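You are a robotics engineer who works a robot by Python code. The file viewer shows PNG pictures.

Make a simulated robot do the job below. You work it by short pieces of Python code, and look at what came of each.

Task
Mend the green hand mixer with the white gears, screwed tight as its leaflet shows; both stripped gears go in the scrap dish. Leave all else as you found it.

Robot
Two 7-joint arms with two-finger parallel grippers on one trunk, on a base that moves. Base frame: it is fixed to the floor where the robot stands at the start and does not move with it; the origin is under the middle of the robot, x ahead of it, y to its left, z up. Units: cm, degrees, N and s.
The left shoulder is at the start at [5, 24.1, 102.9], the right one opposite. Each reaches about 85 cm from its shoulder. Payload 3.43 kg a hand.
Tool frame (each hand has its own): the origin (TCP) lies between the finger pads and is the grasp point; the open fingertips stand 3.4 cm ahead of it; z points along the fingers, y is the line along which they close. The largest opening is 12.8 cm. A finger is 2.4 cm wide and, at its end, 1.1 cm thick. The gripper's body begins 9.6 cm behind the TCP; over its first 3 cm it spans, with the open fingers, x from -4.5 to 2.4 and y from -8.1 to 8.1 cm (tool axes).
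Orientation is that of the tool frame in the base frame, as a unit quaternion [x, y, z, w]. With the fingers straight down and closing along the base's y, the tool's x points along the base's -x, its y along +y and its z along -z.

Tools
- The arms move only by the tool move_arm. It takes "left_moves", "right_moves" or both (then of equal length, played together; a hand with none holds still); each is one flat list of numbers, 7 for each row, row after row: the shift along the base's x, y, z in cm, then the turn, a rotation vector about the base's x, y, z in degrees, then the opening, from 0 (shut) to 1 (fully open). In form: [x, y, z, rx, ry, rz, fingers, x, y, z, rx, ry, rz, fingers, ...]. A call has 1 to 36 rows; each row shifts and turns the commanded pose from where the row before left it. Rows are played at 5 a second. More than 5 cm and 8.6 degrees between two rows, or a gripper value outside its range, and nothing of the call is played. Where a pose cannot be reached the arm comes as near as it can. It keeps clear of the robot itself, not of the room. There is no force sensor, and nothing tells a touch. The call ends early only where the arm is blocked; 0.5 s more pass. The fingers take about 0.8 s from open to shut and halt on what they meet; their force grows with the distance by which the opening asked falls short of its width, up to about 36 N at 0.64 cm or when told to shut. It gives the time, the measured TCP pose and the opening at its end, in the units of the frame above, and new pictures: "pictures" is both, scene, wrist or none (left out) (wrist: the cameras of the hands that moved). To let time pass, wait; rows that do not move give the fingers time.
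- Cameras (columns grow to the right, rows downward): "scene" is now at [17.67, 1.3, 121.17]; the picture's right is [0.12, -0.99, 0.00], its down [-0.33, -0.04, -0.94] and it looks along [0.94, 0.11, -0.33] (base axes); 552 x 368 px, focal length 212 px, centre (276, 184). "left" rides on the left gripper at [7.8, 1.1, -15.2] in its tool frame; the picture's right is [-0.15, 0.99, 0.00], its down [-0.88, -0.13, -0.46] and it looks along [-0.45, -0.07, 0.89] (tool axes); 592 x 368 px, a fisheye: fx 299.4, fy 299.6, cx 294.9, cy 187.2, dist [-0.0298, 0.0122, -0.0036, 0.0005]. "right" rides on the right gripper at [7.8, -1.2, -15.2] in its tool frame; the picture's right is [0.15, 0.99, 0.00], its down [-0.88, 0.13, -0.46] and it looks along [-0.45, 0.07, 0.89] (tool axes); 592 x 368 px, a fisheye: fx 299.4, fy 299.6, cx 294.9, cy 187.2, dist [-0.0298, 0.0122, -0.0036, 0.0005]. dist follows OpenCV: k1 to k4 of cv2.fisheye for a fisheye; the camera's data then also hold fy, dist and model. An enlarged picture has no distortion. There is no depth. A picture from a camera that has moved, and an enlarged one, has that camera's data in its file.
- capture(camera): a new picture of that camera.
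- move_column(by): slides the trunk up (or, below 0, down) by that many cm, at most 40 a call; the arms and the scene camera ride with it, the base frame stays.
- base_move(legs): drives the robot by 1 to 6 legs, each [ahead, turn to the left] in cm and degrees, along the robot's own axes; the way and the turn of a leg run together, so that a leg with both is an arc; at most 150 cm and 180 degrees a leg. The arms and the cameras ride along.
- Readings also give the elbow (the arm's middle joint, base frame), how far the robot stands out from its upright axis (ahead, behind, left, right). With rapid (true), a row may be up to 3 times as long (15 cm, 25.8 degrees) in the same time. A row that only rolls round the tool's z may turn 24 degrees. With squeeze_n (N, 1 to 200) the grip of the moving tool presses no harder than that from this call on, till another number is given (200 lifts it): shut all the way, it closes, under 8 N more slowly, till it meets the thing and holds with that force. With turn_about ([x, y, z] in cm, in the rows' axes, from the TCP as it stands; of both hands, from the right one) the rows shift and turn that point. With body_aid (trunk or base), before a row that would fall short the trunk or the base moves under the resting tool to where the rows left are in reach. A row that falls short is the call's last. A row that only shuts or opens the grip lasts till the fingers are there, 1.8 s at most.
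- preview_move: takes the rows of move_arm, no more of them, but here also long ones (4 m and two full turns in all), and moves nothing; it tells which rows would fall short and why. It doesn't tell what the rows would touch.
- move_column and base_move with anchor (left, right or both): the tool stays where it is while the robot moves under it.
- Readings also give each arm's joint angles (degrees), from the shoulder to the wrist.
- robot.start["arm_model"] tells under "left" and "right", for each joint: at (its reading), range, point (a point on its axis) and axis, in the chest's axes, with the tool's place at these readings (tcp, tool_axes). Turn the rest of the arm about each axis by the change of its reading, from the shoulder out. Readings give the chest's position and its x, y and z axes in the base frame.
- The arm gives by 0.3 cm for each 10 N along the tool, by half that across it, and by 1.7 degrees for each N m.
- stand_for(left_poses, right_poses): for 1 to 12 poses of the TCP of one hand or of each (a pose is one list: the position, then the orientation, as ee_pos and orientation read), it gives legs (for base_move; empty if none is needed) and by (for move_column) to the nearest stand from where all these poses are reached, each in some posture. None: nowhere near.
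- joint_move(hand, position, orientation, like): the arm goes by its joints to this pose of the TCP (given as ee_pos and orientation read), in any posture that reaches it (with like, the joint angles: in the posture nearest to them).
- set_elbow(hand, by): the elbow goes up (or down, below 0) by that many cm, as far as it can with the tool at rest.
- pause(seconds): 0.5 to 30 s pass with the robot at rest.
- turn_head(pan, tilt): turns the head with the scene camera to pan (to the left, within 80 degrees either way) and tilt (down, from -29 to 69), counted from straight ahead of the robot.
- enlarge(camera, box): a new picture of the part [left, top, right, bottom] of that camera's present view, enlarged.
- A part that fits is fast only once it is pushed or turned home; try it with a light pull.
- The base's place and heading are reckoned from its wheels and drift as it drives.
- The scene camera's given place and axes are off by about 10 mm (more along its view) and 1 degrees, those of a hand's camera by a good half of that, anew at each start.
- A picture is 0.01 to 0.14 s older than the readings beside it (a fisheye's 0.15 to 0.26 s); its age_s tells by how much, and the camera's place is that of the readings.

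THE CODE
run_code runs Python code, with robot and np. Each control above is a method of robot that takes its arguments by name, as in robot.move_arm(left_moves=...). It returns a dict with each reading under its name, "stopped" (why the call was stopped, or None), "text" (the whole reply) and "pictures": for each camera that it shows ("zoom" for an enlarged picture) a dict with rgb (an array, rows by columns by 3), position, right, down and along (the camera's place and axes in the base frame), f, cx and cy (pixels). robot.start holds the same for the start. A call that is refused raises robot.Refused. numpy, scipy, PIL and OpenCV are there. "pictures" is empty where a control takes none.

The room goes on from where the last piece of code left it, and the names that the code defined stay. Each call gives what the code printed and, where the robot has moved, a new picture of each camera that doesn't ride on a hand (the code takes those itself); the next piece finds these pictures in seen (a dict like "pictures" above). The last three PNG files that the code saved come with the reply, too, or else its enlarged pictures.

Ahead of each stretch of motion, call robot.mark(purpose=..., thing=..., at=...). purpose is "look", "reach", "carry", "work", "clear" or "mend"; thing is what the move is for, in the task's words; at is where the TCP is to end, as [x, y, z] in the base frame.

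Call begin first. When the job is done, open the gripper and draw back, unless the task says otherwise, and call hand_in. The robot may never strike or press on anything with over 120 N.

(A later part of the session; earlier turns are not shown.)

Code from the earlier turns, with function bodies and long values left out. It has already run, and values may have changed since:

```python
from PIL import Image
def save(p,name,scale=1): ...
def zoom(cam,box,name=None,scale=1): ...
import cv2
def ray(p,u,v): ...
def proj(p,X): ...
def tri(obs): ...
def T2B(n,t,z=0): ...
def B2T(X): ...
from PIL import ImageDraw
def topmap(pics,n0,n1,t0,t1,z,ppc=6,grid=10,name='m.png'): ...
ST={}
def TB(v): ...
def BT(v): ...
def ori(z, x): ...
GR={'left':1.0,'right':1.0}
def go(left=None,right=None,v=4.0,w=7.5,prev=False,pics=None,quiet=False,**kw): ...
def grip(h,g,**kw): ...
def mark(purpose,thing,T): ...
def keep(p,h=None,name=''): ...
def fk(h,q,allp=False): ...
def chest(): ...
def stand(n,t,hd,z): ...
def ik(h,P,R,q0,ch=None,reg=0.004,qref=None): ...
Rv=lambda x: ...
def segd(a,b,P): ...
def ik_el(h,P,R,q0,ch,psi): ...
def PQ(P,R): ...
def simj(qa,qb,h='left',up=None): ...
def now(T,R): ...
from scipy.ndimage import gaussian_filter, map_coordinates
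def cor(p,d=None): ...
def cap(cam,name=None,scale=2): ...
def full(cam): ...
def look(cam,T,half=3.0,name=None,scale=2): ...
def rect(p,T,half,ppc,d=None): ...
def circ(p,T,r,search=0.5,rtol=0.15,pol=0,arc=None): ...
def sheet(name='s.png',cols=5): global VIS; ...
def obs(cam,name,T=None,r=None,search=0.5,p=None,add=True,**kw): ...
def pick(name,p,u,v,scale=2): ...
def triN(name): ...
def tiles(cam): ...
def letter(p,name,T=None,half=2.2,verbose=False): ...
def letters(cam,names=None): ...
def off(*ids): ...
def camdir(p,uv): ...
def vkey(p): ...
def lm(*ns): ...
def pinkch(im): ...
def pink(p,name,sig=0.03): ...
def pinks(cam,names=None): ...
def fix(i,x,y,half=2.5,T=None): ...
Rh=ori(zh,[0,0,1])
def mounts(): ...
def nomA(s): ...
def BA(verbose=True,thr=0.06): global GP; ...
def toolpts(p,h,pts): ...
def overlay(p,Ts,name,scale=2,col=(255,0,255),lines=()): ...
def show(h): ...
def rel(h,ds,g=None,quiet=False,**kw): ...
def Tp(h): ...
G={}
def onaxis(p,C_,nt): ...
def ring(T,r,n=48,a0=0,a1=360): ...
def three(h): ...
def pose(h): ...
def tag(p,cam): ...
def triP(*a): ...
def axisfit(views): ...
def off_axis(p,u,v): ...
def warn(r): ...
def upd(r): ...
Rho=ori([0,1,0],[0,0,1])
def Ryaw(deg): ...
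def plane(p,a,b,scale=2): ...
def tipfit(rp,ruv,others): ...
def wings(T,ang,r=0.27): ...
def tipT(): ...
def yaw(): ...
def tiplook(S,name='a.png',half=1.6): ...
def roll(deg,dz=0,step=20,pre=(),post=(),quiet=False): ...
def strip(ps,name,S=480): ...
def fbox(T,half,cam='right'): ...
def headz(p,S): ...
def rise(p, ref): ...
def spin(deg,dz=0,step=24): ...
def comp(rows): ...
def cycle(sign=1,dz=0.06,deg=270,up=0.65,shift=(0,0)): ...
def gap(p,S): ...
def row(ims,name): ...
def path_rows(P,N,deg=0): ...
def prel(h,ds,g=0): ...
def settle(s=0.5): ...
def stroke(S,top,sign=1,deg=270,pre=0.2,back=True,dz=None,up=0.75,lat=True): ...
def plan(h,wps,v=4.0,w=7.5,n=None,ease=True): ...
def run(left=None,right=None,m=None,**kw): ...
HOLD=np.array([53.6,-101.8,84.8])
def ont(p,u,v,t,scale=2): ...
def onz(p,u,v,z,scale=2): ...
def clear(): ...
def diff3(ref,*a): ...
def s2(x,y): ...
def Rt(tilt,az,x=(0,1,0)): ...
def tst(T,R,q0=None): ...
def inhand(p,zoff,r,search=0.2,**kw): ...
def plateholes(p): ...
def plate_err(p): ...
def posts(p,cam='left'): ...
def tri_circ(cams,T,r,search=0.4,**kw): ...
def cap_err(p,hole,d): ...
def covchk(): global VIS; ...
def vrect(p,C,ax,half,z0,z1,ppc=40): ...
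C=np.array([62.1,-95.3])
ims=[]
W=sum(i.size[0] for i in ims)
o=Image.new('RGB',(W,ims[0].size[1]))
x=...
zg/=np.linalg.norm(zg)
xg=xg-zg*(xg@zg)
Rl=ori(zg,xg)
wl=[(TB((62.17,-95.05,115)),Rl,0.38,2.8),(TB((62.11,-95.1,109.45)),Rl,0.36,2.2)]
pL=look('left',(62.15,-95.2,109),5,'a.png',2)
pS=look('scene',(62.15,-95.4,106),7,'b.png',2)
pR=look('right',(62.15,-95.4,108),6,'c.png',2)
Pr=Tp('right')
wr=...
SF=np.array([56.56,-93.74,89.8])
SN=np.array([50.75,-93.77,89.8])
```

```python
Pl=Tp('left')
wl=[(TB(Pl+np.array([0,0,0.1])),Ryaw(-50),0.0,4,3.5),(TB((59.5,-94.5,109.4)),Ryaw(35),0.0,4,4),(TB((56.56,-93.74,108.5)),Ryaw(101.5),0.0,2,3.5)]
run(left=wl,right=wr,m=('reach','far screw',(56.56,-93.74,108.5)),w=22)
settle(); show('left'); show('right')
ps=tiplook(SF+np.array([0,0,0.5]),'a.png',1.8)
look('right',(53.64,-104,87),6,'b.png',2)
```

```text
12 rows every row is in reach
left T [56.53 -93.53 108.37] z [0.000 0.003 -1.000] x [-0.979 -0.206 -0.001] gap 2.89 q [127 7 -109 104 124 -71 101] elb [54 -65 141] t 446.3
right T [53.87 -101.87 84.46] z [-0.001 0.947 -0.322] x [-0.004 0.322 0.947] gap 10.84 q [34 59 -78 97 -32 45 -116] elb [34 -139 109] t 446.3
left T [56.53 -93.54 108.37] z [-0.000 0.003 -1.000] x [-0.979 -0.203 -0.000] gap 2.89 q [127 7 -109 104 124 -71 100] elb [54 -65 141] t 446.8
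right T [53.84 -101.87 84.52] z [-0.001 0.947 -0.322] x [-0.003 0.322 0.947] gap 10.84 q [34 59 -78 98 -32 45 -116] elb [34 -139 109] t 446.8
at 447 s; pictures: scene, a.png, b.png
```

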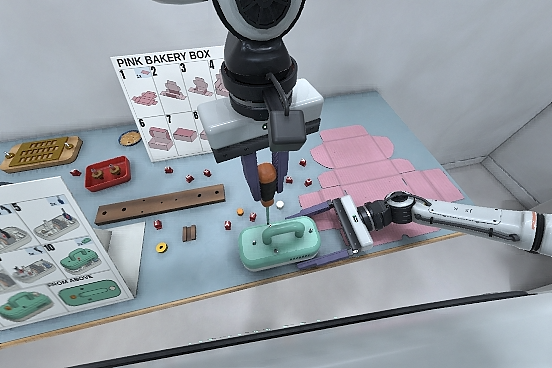

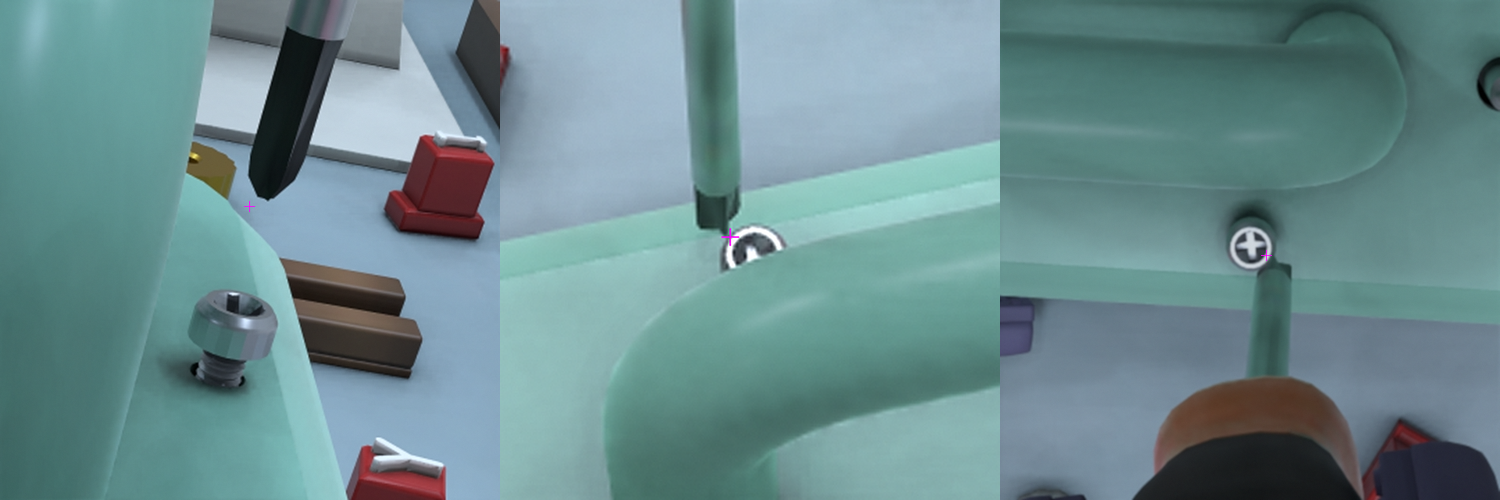

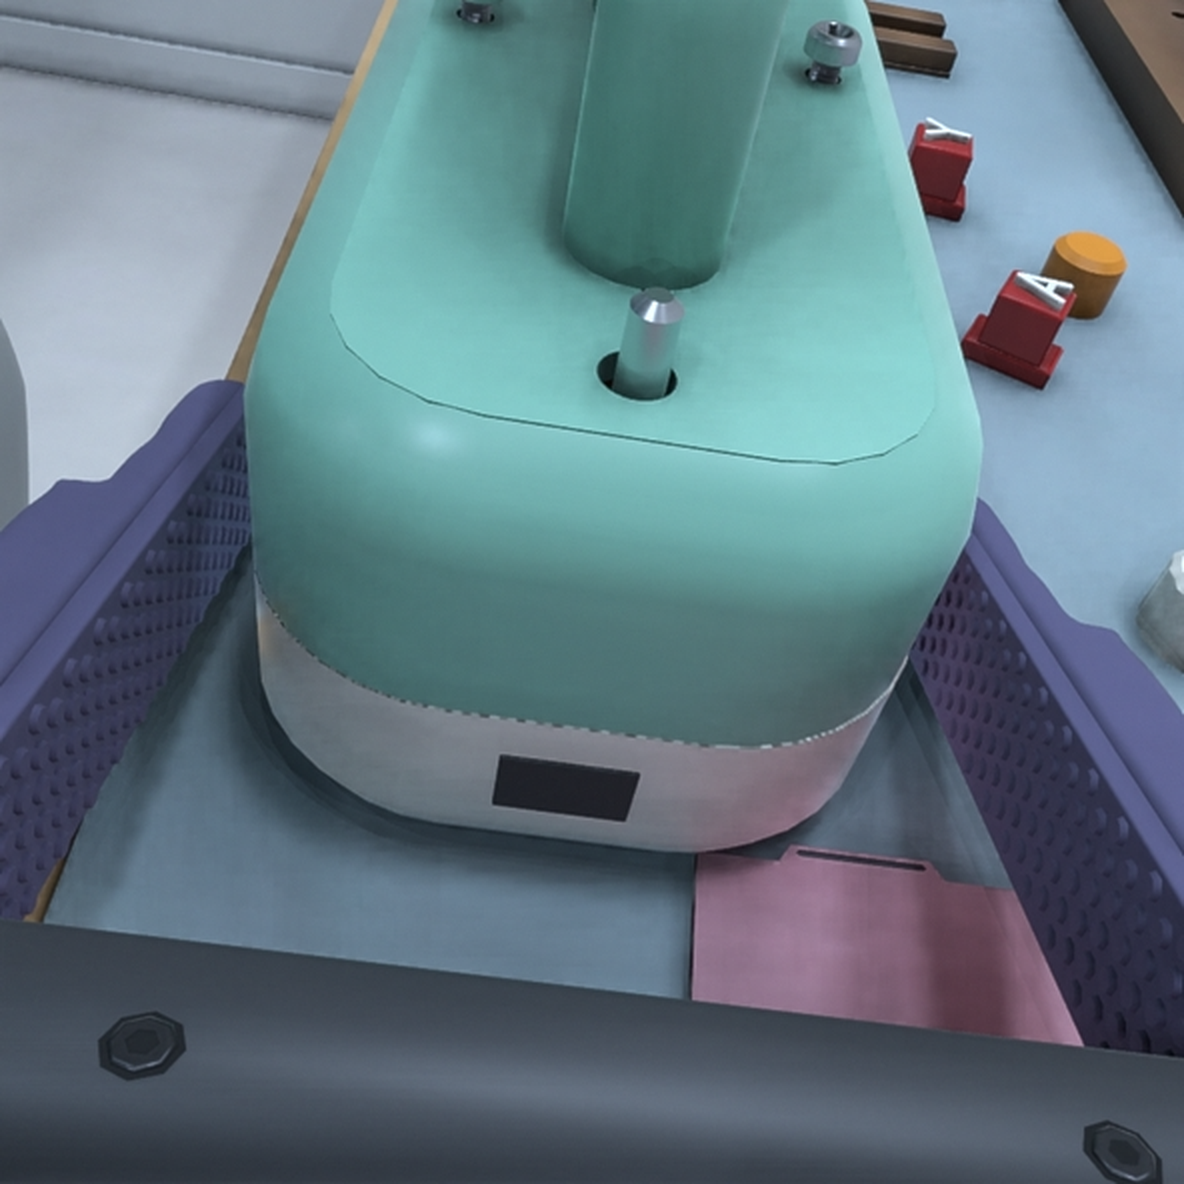

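```python
pR=look('right',SF+[0,0,0.5],1.0,'a.png',2); pS=look('scene',SF+[0,0,0.5],1.0,'b.png',2); pL=look('left',SF+[0,0,0.5],1.0,'c.png',2)
VIS=[]
cR=obs('right','sf',SF,0.29,0.3,p=pR,add=False); cL=obs('left','sf',SF,0.29,0.3,p=pL,add=False); cS=obs('scene','sf',SF,0.29,0.3,p=pS,add=False,arc=(180,360))
print(tri([(cor(p),*proj(cor(p),TB(c))[0]) for p,c in ((pR,cR),(pL,cL),(pS,cS))]))
```

```text
181 right sf [ 56.82 -93.51  89.8 ] r 0.263 s 3.12
181 left sf [ 56.62 -93.79  89.8 ] r 0.286 s 5.65
181 scene sf [ 56.66 -93.8   89.8 ] r 0.286 s 6.59
(array([ 89.7 , -62.96,  89.88]), [0.1, 0.06, 0.04])
at 447 s; pictures: a.png, b.png, c.png
```

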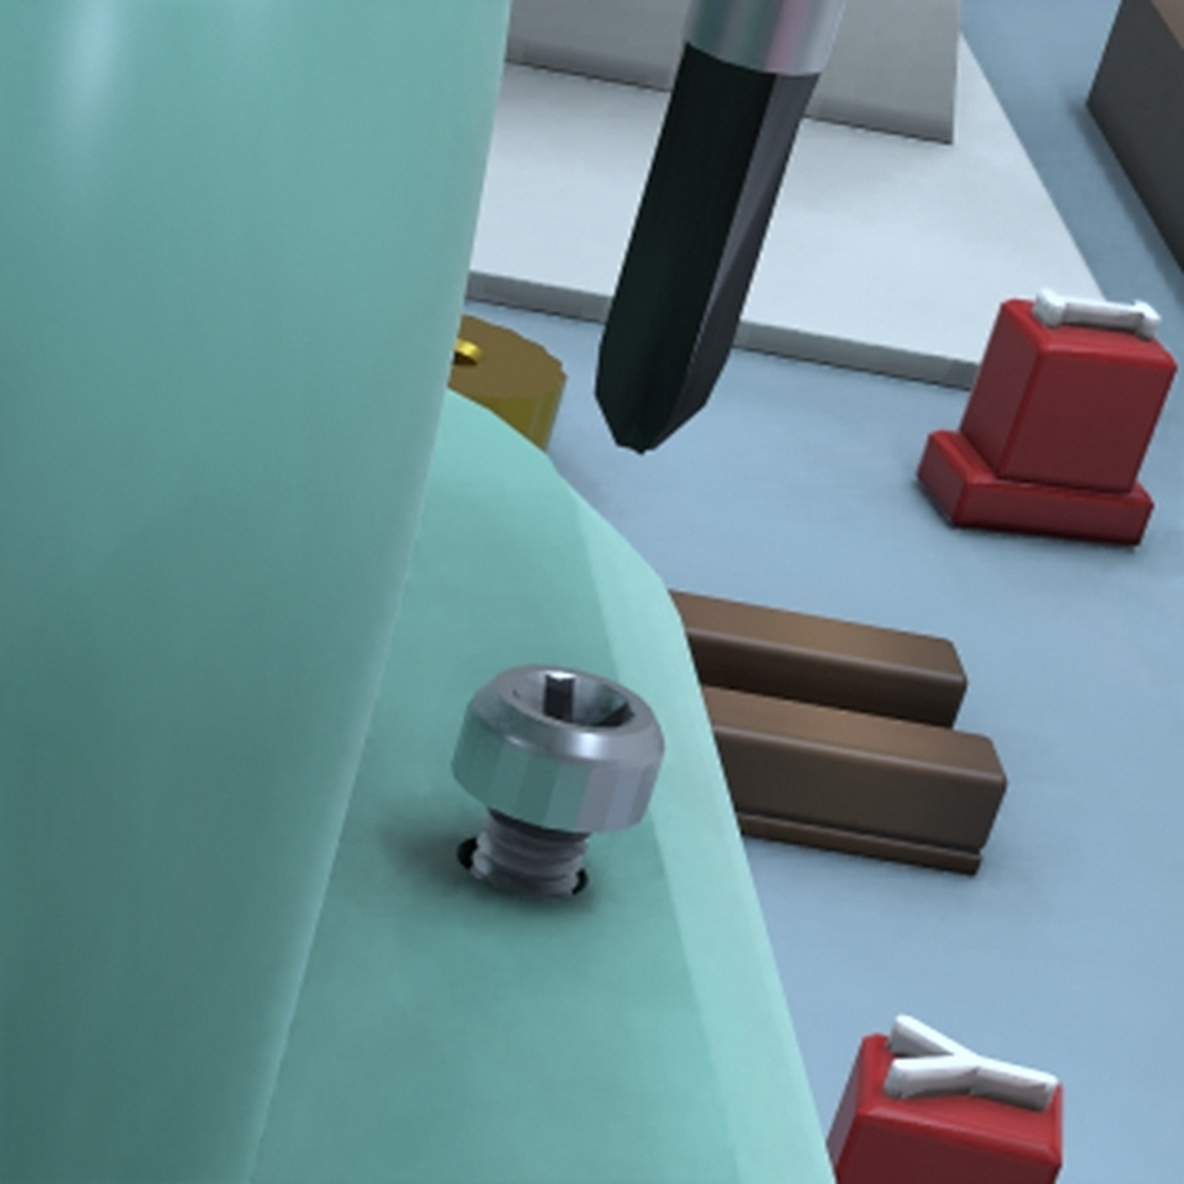

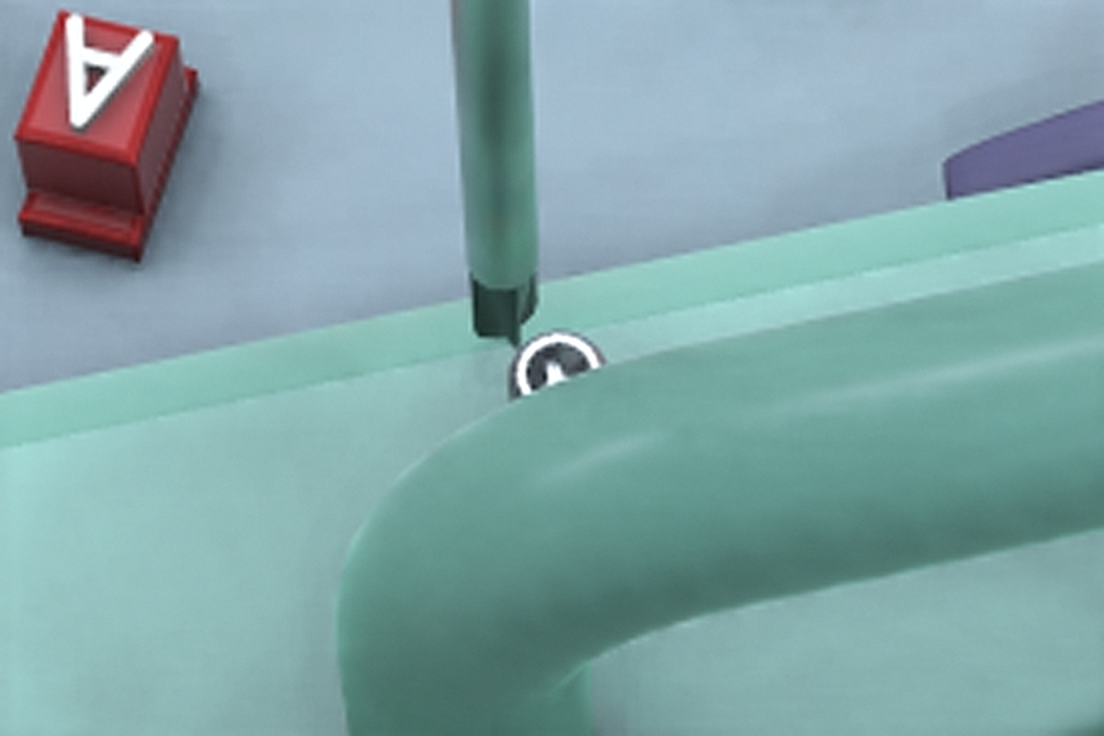

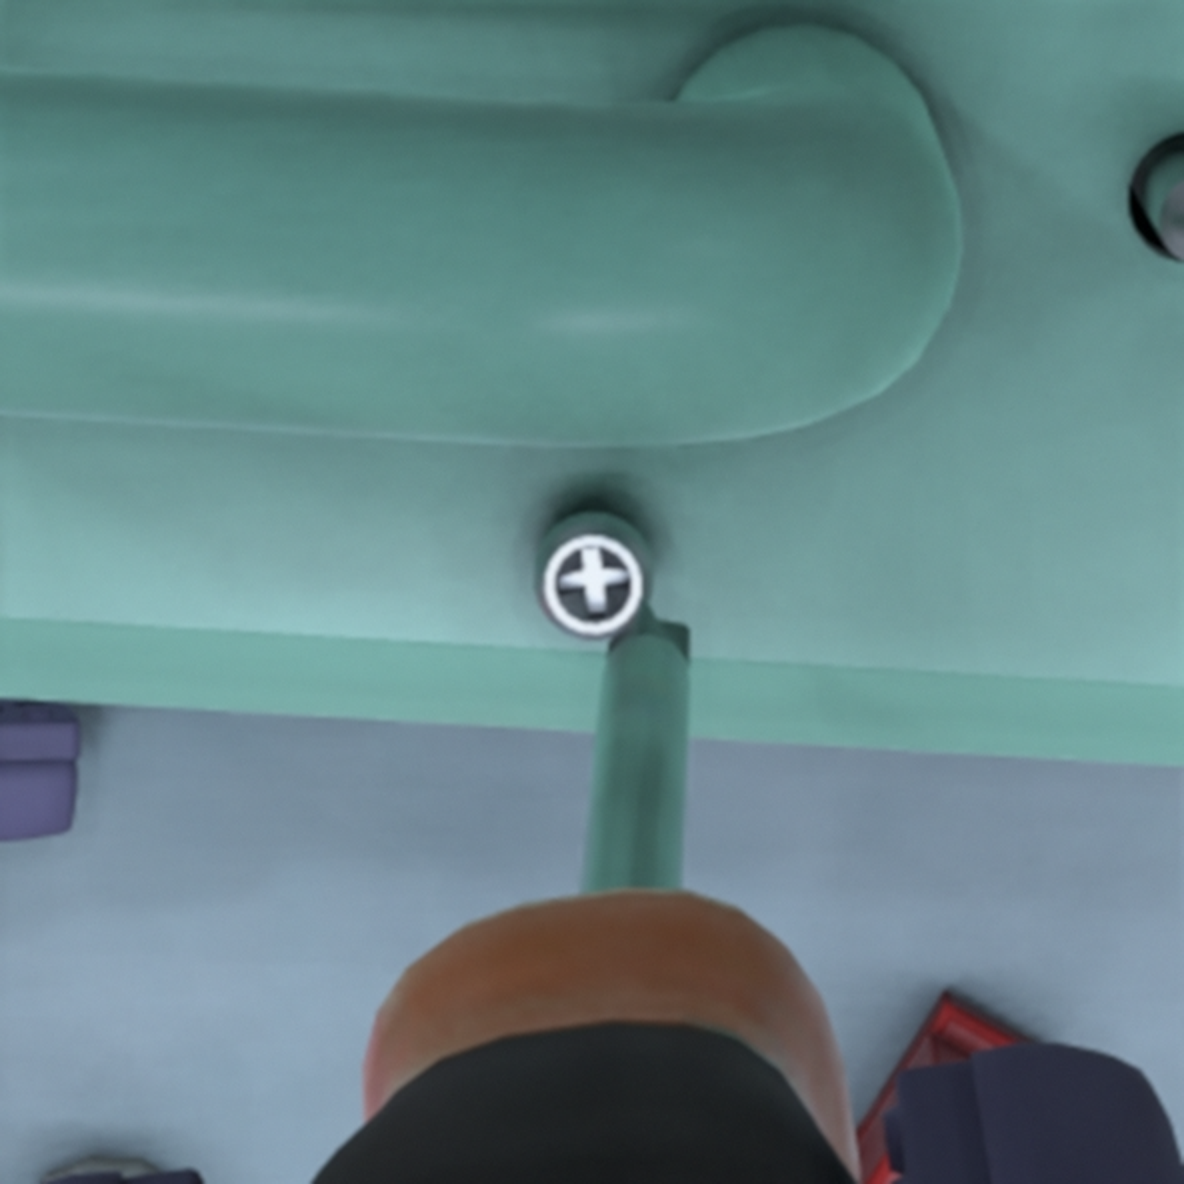

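```python
ref=np.array([56.62,-93.79,89.8])
d,res=diff3(ref,(pR,(637,447),(572,697)),(pS,(508,325),(557,376)),(pL,(651,630),(593,585))); print(d,res)
# tip in the left hand's frame, taken from the left camera's own frame
tipL=cL+d; p_,R_=pose('left'); print('TIP',R_.inv().apply(TB(tipL)-p_))
def crossang(p,C,ppc=300):
    im=rect(p,C,0.45,ppc); f=im.astype(float).mean(-1); c=(f.shape[0]-1)/2
    a=np.radians(np.arange(0,360,2)); v=np.mean([map_coordinates(f,[c-r*ppc*np.cos(a),c-r*ppc*np.sin(a)],order=1) for r in (0.12,0.15,0.18)],0)
    z=(v*np.exp(4j*a)).sum(); return np.degrees(np.angle(z))/4%90,im
cB=obs('left','floor',cL-[0,0,0.0],0.29,0.1,p=pL,add=False)
ang,im=crossang(pL,onz(pL,593,579,89.55)); print(ang); Image.fromarray(im).resize((540,540)).save('a.png')
pn=look('left',SN,1.0,'b.png',2)
```

```text
[0.09 0.42 0.96] [ 0.05 -0.01 -0.02  0.07 -0.03  0.01]
TIP [-0.2   0.08 17.62]
181 left floor [ 56.62 -93.79  89.8 ] r 0.286 s 4.89
8.841388322452506
at 447 s; pictures: a.png, b.png
```

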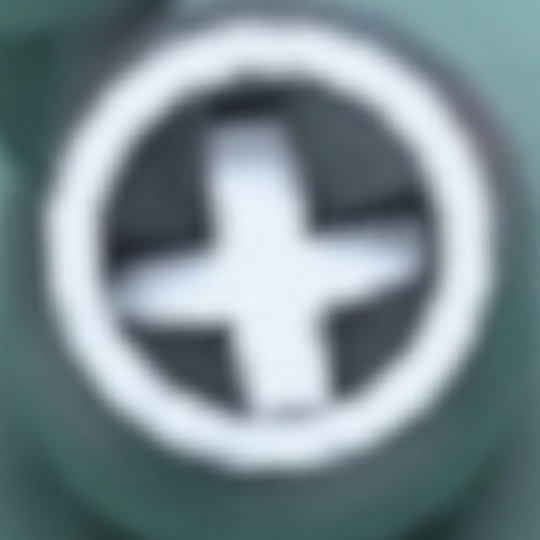

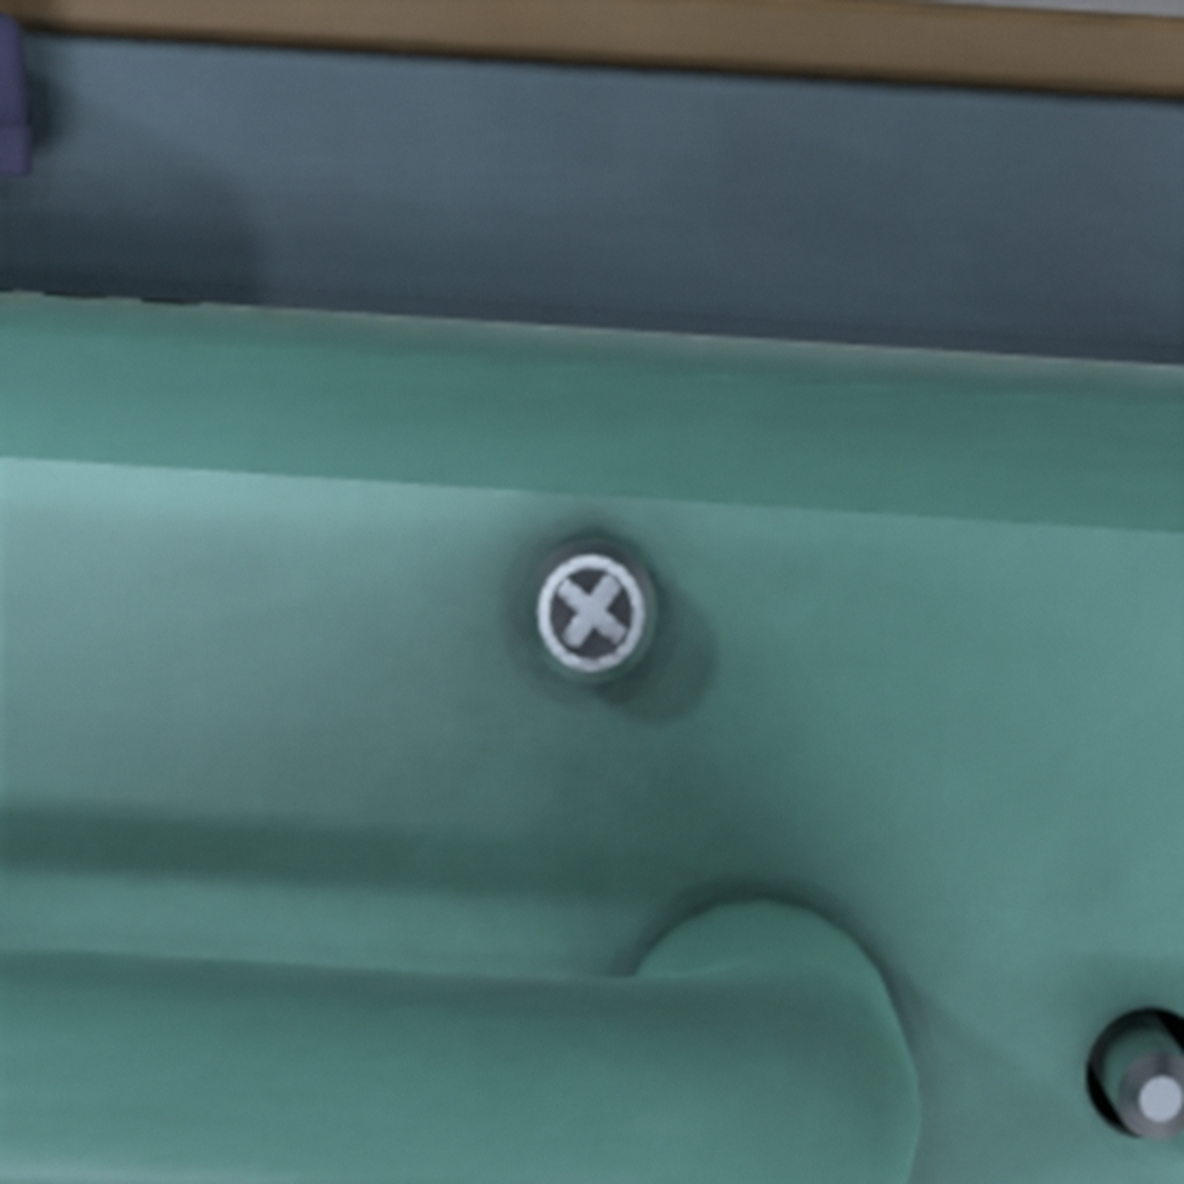

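```python
VIS=[]
obs('right','hole',(53.7,-102.7,89.0),0.455,0.4,add=False,arc=(-80,80)); print(ont(pR,572,697,-93.77))
cN=obs('left','sn',SN,0.29,0.3,p=pn,add=False)
ang,im=crossang(pn,onz(pn,591,611,89.55)); print('near cross',ang)
obs('scene','hole',(53.72,-89.63,89.0),0.455,0.3,add=False,arc=(20,160))
sheet('c.png')
TIP=np.array([-0.225,0.085,17.62]); print(tipT(), Tp('right'))
```

```text
181 right hole [  53.77 -102.56   89.  ] r 0.467 s 7.24
[ 56.65 -93.77  89.9 ]
181 left sn [ 50.79 -93.78  89.8 ] r 0.289 s 4.91
near cross 54.761372815317735
181 scene hole [ 53.74 -89.54  89.  ] r 0.459 s 5.5
[ 56.73 -93.36  90.75] [  53.84 -101.87   84.52]
at 447 s; pictures: c.png
```

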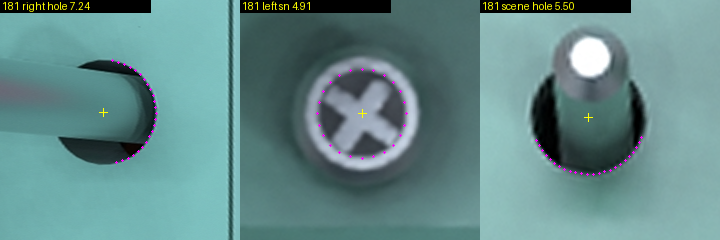

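```python
mark('work','far screw',(56.4,-93.8,107.2))
SF=np.array([56.61,-93.78,89.8]); d=SF+[0,0,0.2]-tipT(); dy=99.3-yaw()
L=[(d[0]*.7,d[1]*.7,d[2]*.3,0,0,dy),(d[0]*.3,d[1]*.3,d[2]*.5,0,0,0),(0,0,d[2]*.2,0,0,0),(0,0,0,0,0,0),(0,0,0,0,0,0)]
Rr=[(-0.11,0,0.05,0,0,0,0.80),(0,0,0,0,0,0,0.76),(0,0,0,0,0,0,0.73),(0,0,0,0,0,0,0.73),(0,0,0,0,0,0,0.73)]
def both(L,Rr,gl=0.0,**kw):
    a=[];b=[]
    for l,r_ in zip(L,Rr):
        l=list(l)+[0]*(6-len(l)); a+=[*TB(l[:3]),*TB(l[3:6]),gl]; b+=[*TB(r_[:3]),*TB(r_[3:6]),r_[6]]
    r=upd(robot.move_arm(left_moves=[float(x) for x in a],right_moves=[float(x) for x in b],**kw)); GR['left']=gl; GR['right']=Rr[-1][6]
    if r['stopped']: print('STOPPED',r['stopped'])
both(L,Rr); settle(); show('left'); show('right'); print(tipT(),yaw())
pR=look('right',SF+[0,0,0.3],1.0,'a.png',2); pS=look('scene',SF+[0,0,0.3],1.0,'b.png',2); pL=look('left',SF+[0,0,0.3],1.0,'c.png',2)
VIS=[]; obs('scene','hole',(53.72,-89.63,89.0),0.455,0.3,add=False,arc=(20,160));obs('right','hole',(53.7,-102.7,89.0),0.455,0.4,add=False,arc=(-80,80))
```

```text
left T [56.35 -94.04 107.65] z [-0.001 0.001 -1.000] x [-0.987 -0.158 0.001] gap 2.89 q [125 6 -109 104 123 -70 99] elb [55 -65 140] t 448.3
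right T [53.68 -101.98 84.49] z [-0.001 0.947 -0.322] x [-0.003 0.322 0.947] gap 9.36 q [34 59 -78 98 -32 45 -116] elb [34 -139 108] t 448.3
[ 56.54 -93.9   90.03] 99.1001214786541
181 scene hole [ 53.74 -89.54  89.  ] r 0.46 s 5.49
181 right hole [  53.7  -102.67   89.  ] r 0.464 s 7.45
at 448 s; pictures: scene, a.png, b.png, c.png
```

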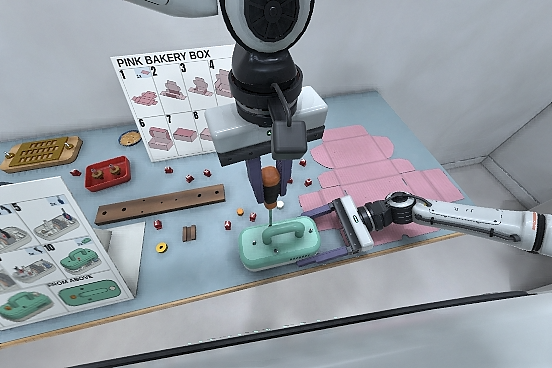

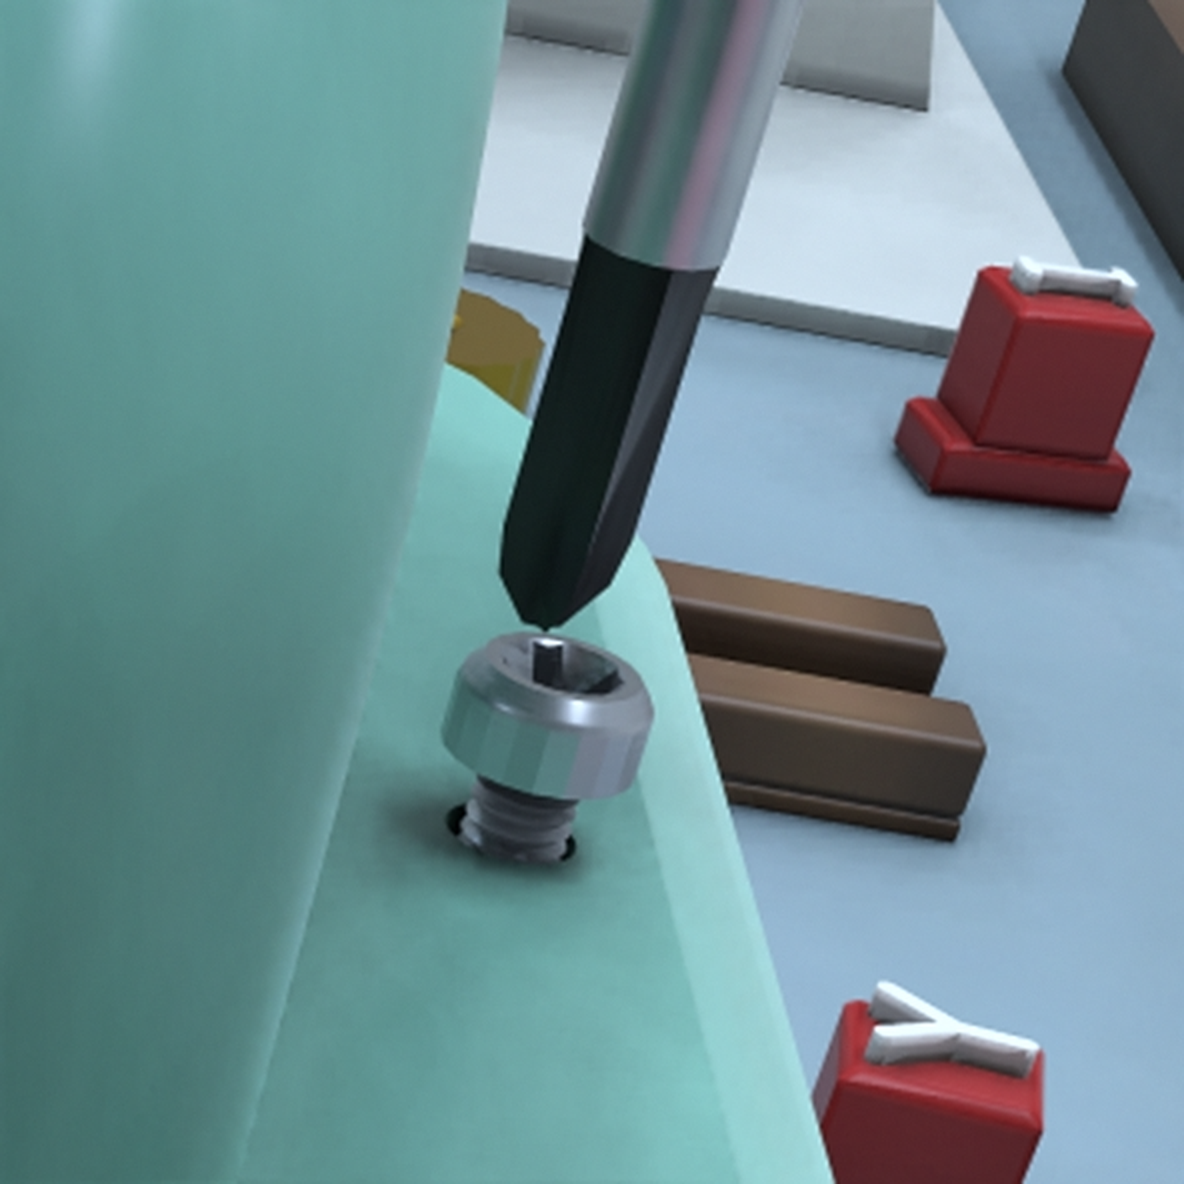

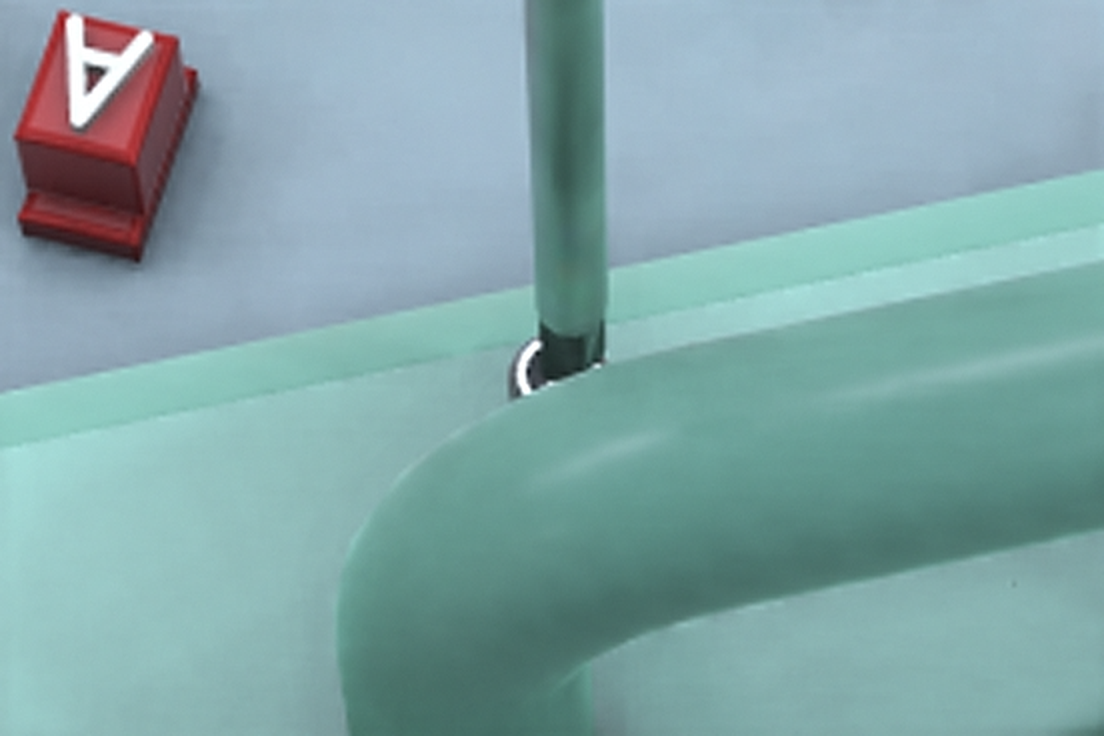

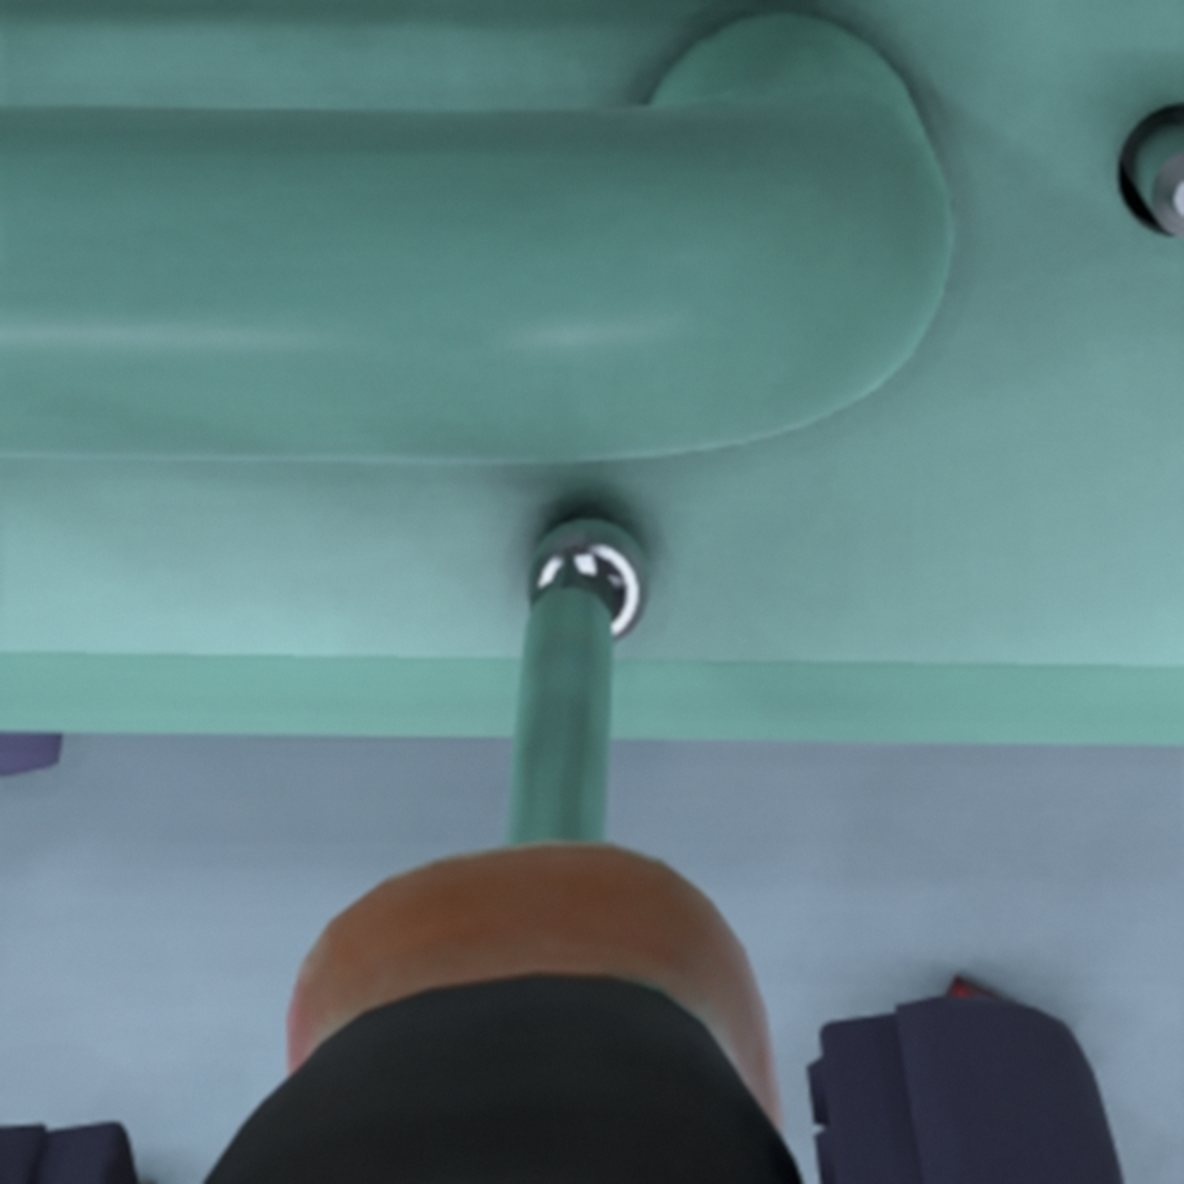

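```python
TIP=np.array([-0.2,0.07,17.62])
g0=gap(look('right',SF,1.0),SF+[0.04,0,0]); g0.save('b.png')
tp=tipT(); D=(89.8-0.3-0.2)-tp[2]
rel('left',[(0.08,0.1,D*.15),(0,0,D*.35),(0,0,D*.3),(0,0,D*.2),(0,0,0)]); settle(); print(tipT(),yaw())
ps=tiplook(SF,'a.png',1.0)
```

```text
left T [56.54 -93.96 107.14] z [0.002 0.002 -1.000] x [-0.987 -0.159 -0.002] gap 2.89 q [125 6 -110 104 122 -70 99] elb [55 -66 140] t 449.5
[ 56.75 -93.78  89.51] 99.17318243160622
at 450 s; pictures: scene, b.png, a.png
```

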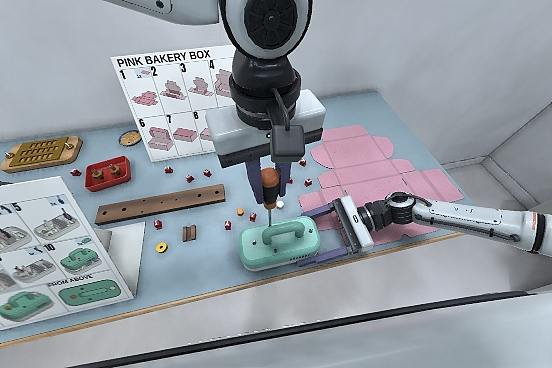

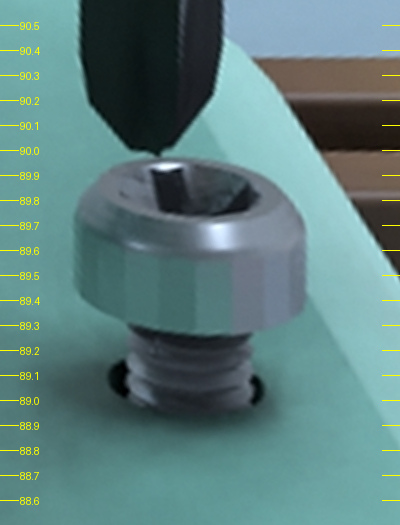

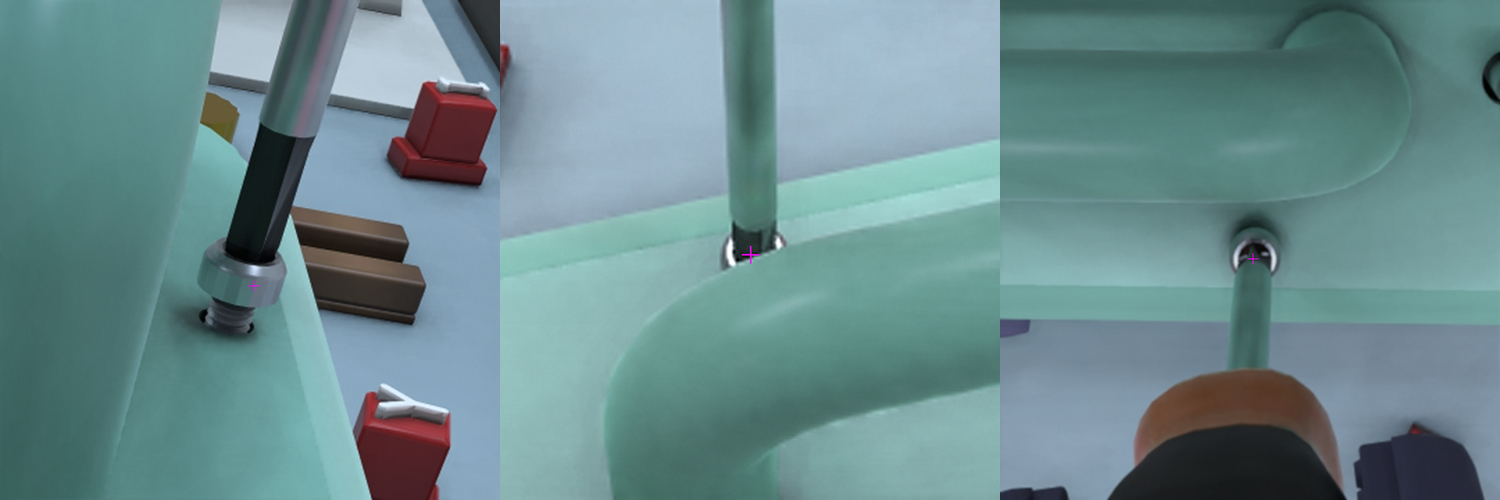

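```python
def headz(S,name=None,show_=True):
    p=look('right',S,1.0); return gap(p,S+[0.04,0,0])
def strip(ims,name):
    W=sum(i.size[0] for i in ims); o=Image.new('RGB',(W,ims[0].size[1])); x=0
    for i in ims: o.paste(i,(x,0)); x+=i.size[0]
    o.save(name)
g1=headz(SF)
rows=spin(-270,-0.06); rows[0]=(-0.07,0,*rows[0][2:]); rows[1]=(-0.04,0,*rows[1][2:])
rel('left',comp(rows),rapid=True); settle(); print(tipT(),yaw()); show('right')
g2=headz(SF); strip([g0,g1,g2],'b.png'); ps=tiplook(SF,'a.png',1.0)
```

```text
left T [56.64 -93.94 107.05] z [0.001 0.004 -1.000] x [0.168 -0.986 -0.004] gap 2.89 q [100 10 -85 104 101 -94 -161] elb [59 -64 128] t 452.8
[ 56.56 -93.68  89.43] -170.32822258129445
right T [53.64 -102.03 84.53] z [-0.001 0.947 -0.322] x [-0.003 0.322 0.947] gap 9.36 q [34 59 -78 98 -32 45 -116] elb [34 -140 109] t 453.3
at 453 s; pictures: scene, b.png, a.png
```

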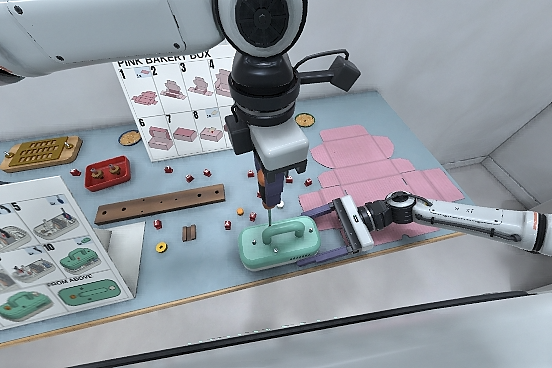

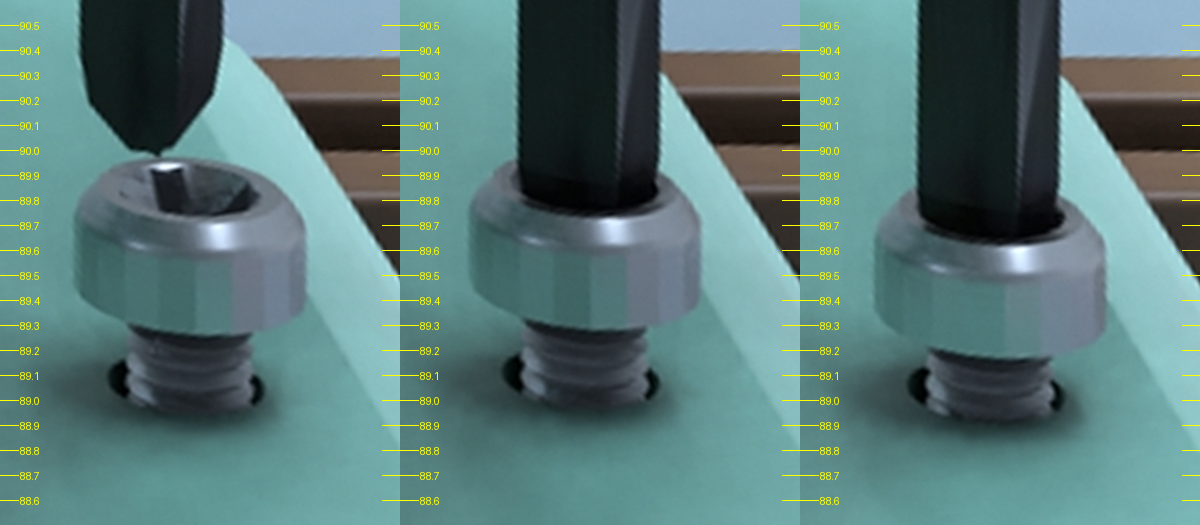

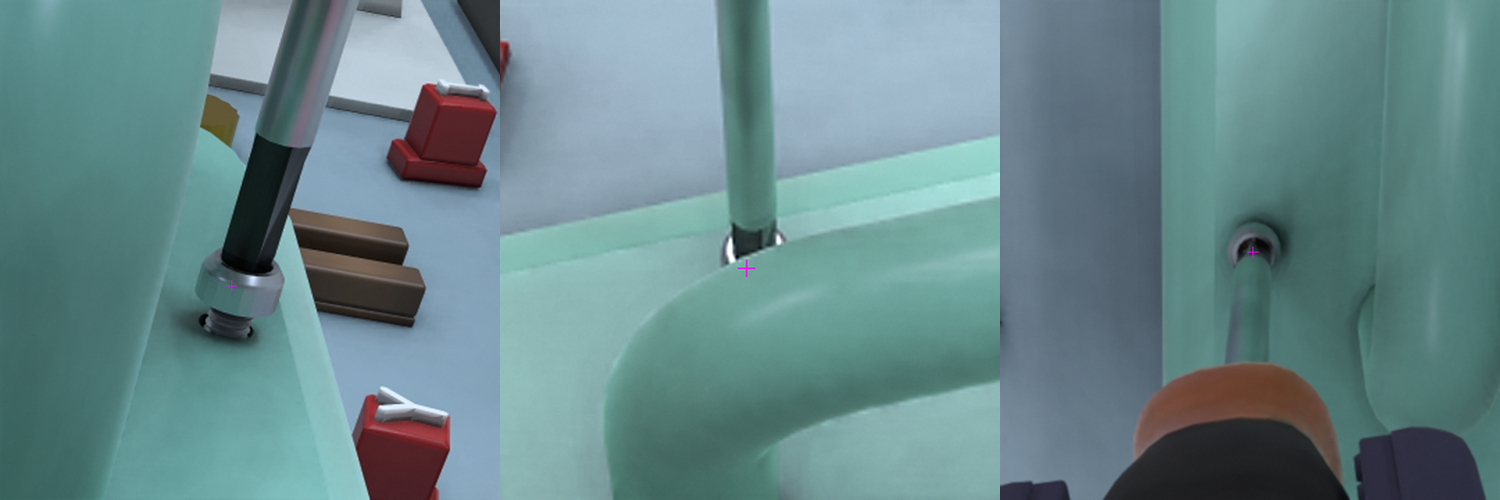

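```python
def windback(deg=270,up=0.75):
    rel('left',comp([(0,0,up*.6),(0,0,up*.4)]+spin(deg)+[(0,0,0)]),rapid=True,quiet=True)
SF=np.array([56.6,-93.76,89.8]); top=89.74; ims=[g2]
windback(); print('free',tipT(),yaw())
tiplook(SF,'c.png',1.0)
```

```text
free [ 56.43 -93.91  89.97] 99.54397735393368
at 457 s; pictures: scene, c.png
```

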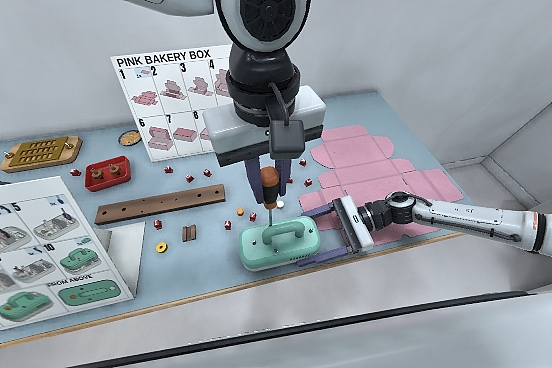

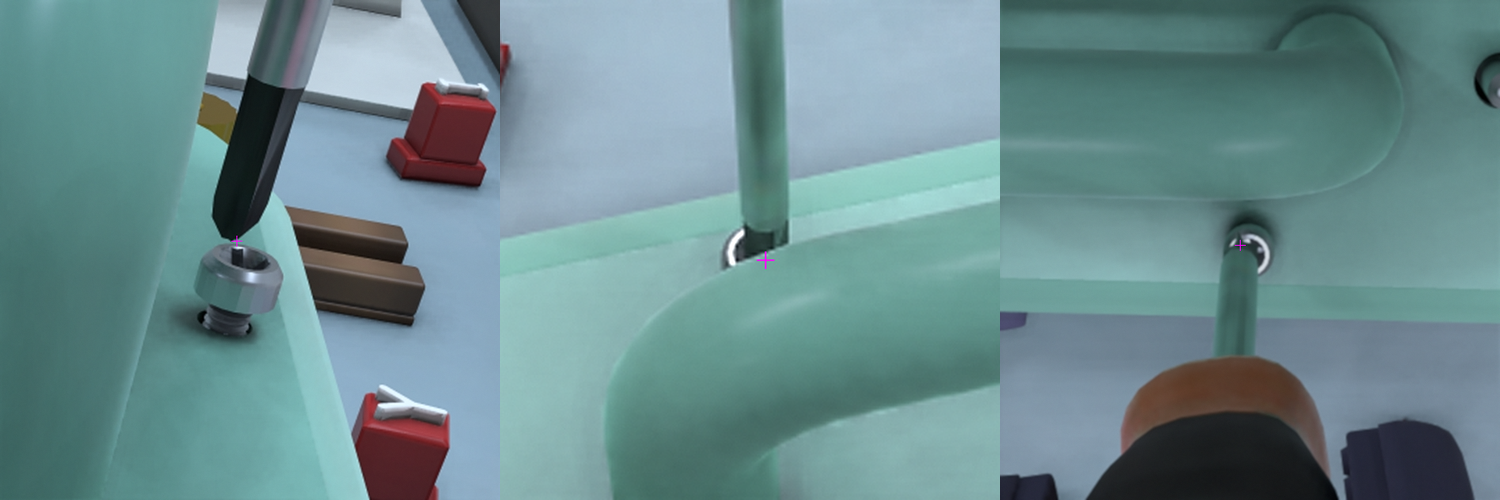

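```python
SF=np.array([56.65,-93.74,89.8]); ims=[g2]
def down(S,top,pre=0.2,k=0.7):
    tp=tipT(); D=(top-0.3-pre)-tp[2]; d=(S[:2]-tp[:2])*k
    return [(d[0],d[1],D*.3),(0,0,D*.45),(0,0,D*.25)]
for i in range(3):
    rel('left',comp(down(SF,top)+spin(-270,-0.06)),rapid=True,quiet=True); top-=0.06
    tp=tipT(); print('end',tp,round(yaw(),1),'expect z',round(top-0.3,2)); ims.append(headz(SF))
    if abs(tp[2]-(top-0.3))>0.13: print('not seated'); break
    windback(); print('free',tipT(),round(yaw(),1))
strip(ims,'b.png'); tiplook(SF,'a.png',1.0); show('right')
```

```text
end [ 56.63 -93.65  89.41] -170.3 expect z 89.38
free [ 56.69 -93.66  89.79] 99.3
end [ 56.55 -93.65  89.3 ] -171.0 expect z 89.32
free [ 56.66 -93.87  89.93] 99.5
end [ 56.57 -93.73  89.25] -170.8 expect z 89.26
free [ 56.66 -93.65  89.79] 99.2
right T [53.68 -101.91 84.57] z [-0.001 0.947 -0.321] x [-0.004 0.321 0.947] gap 9.36 q [34 59 -78 98 -32 45 -116] elb [34 -140 109] t 477.5
at 477 s; pictures: scene, b.png, a.png
```

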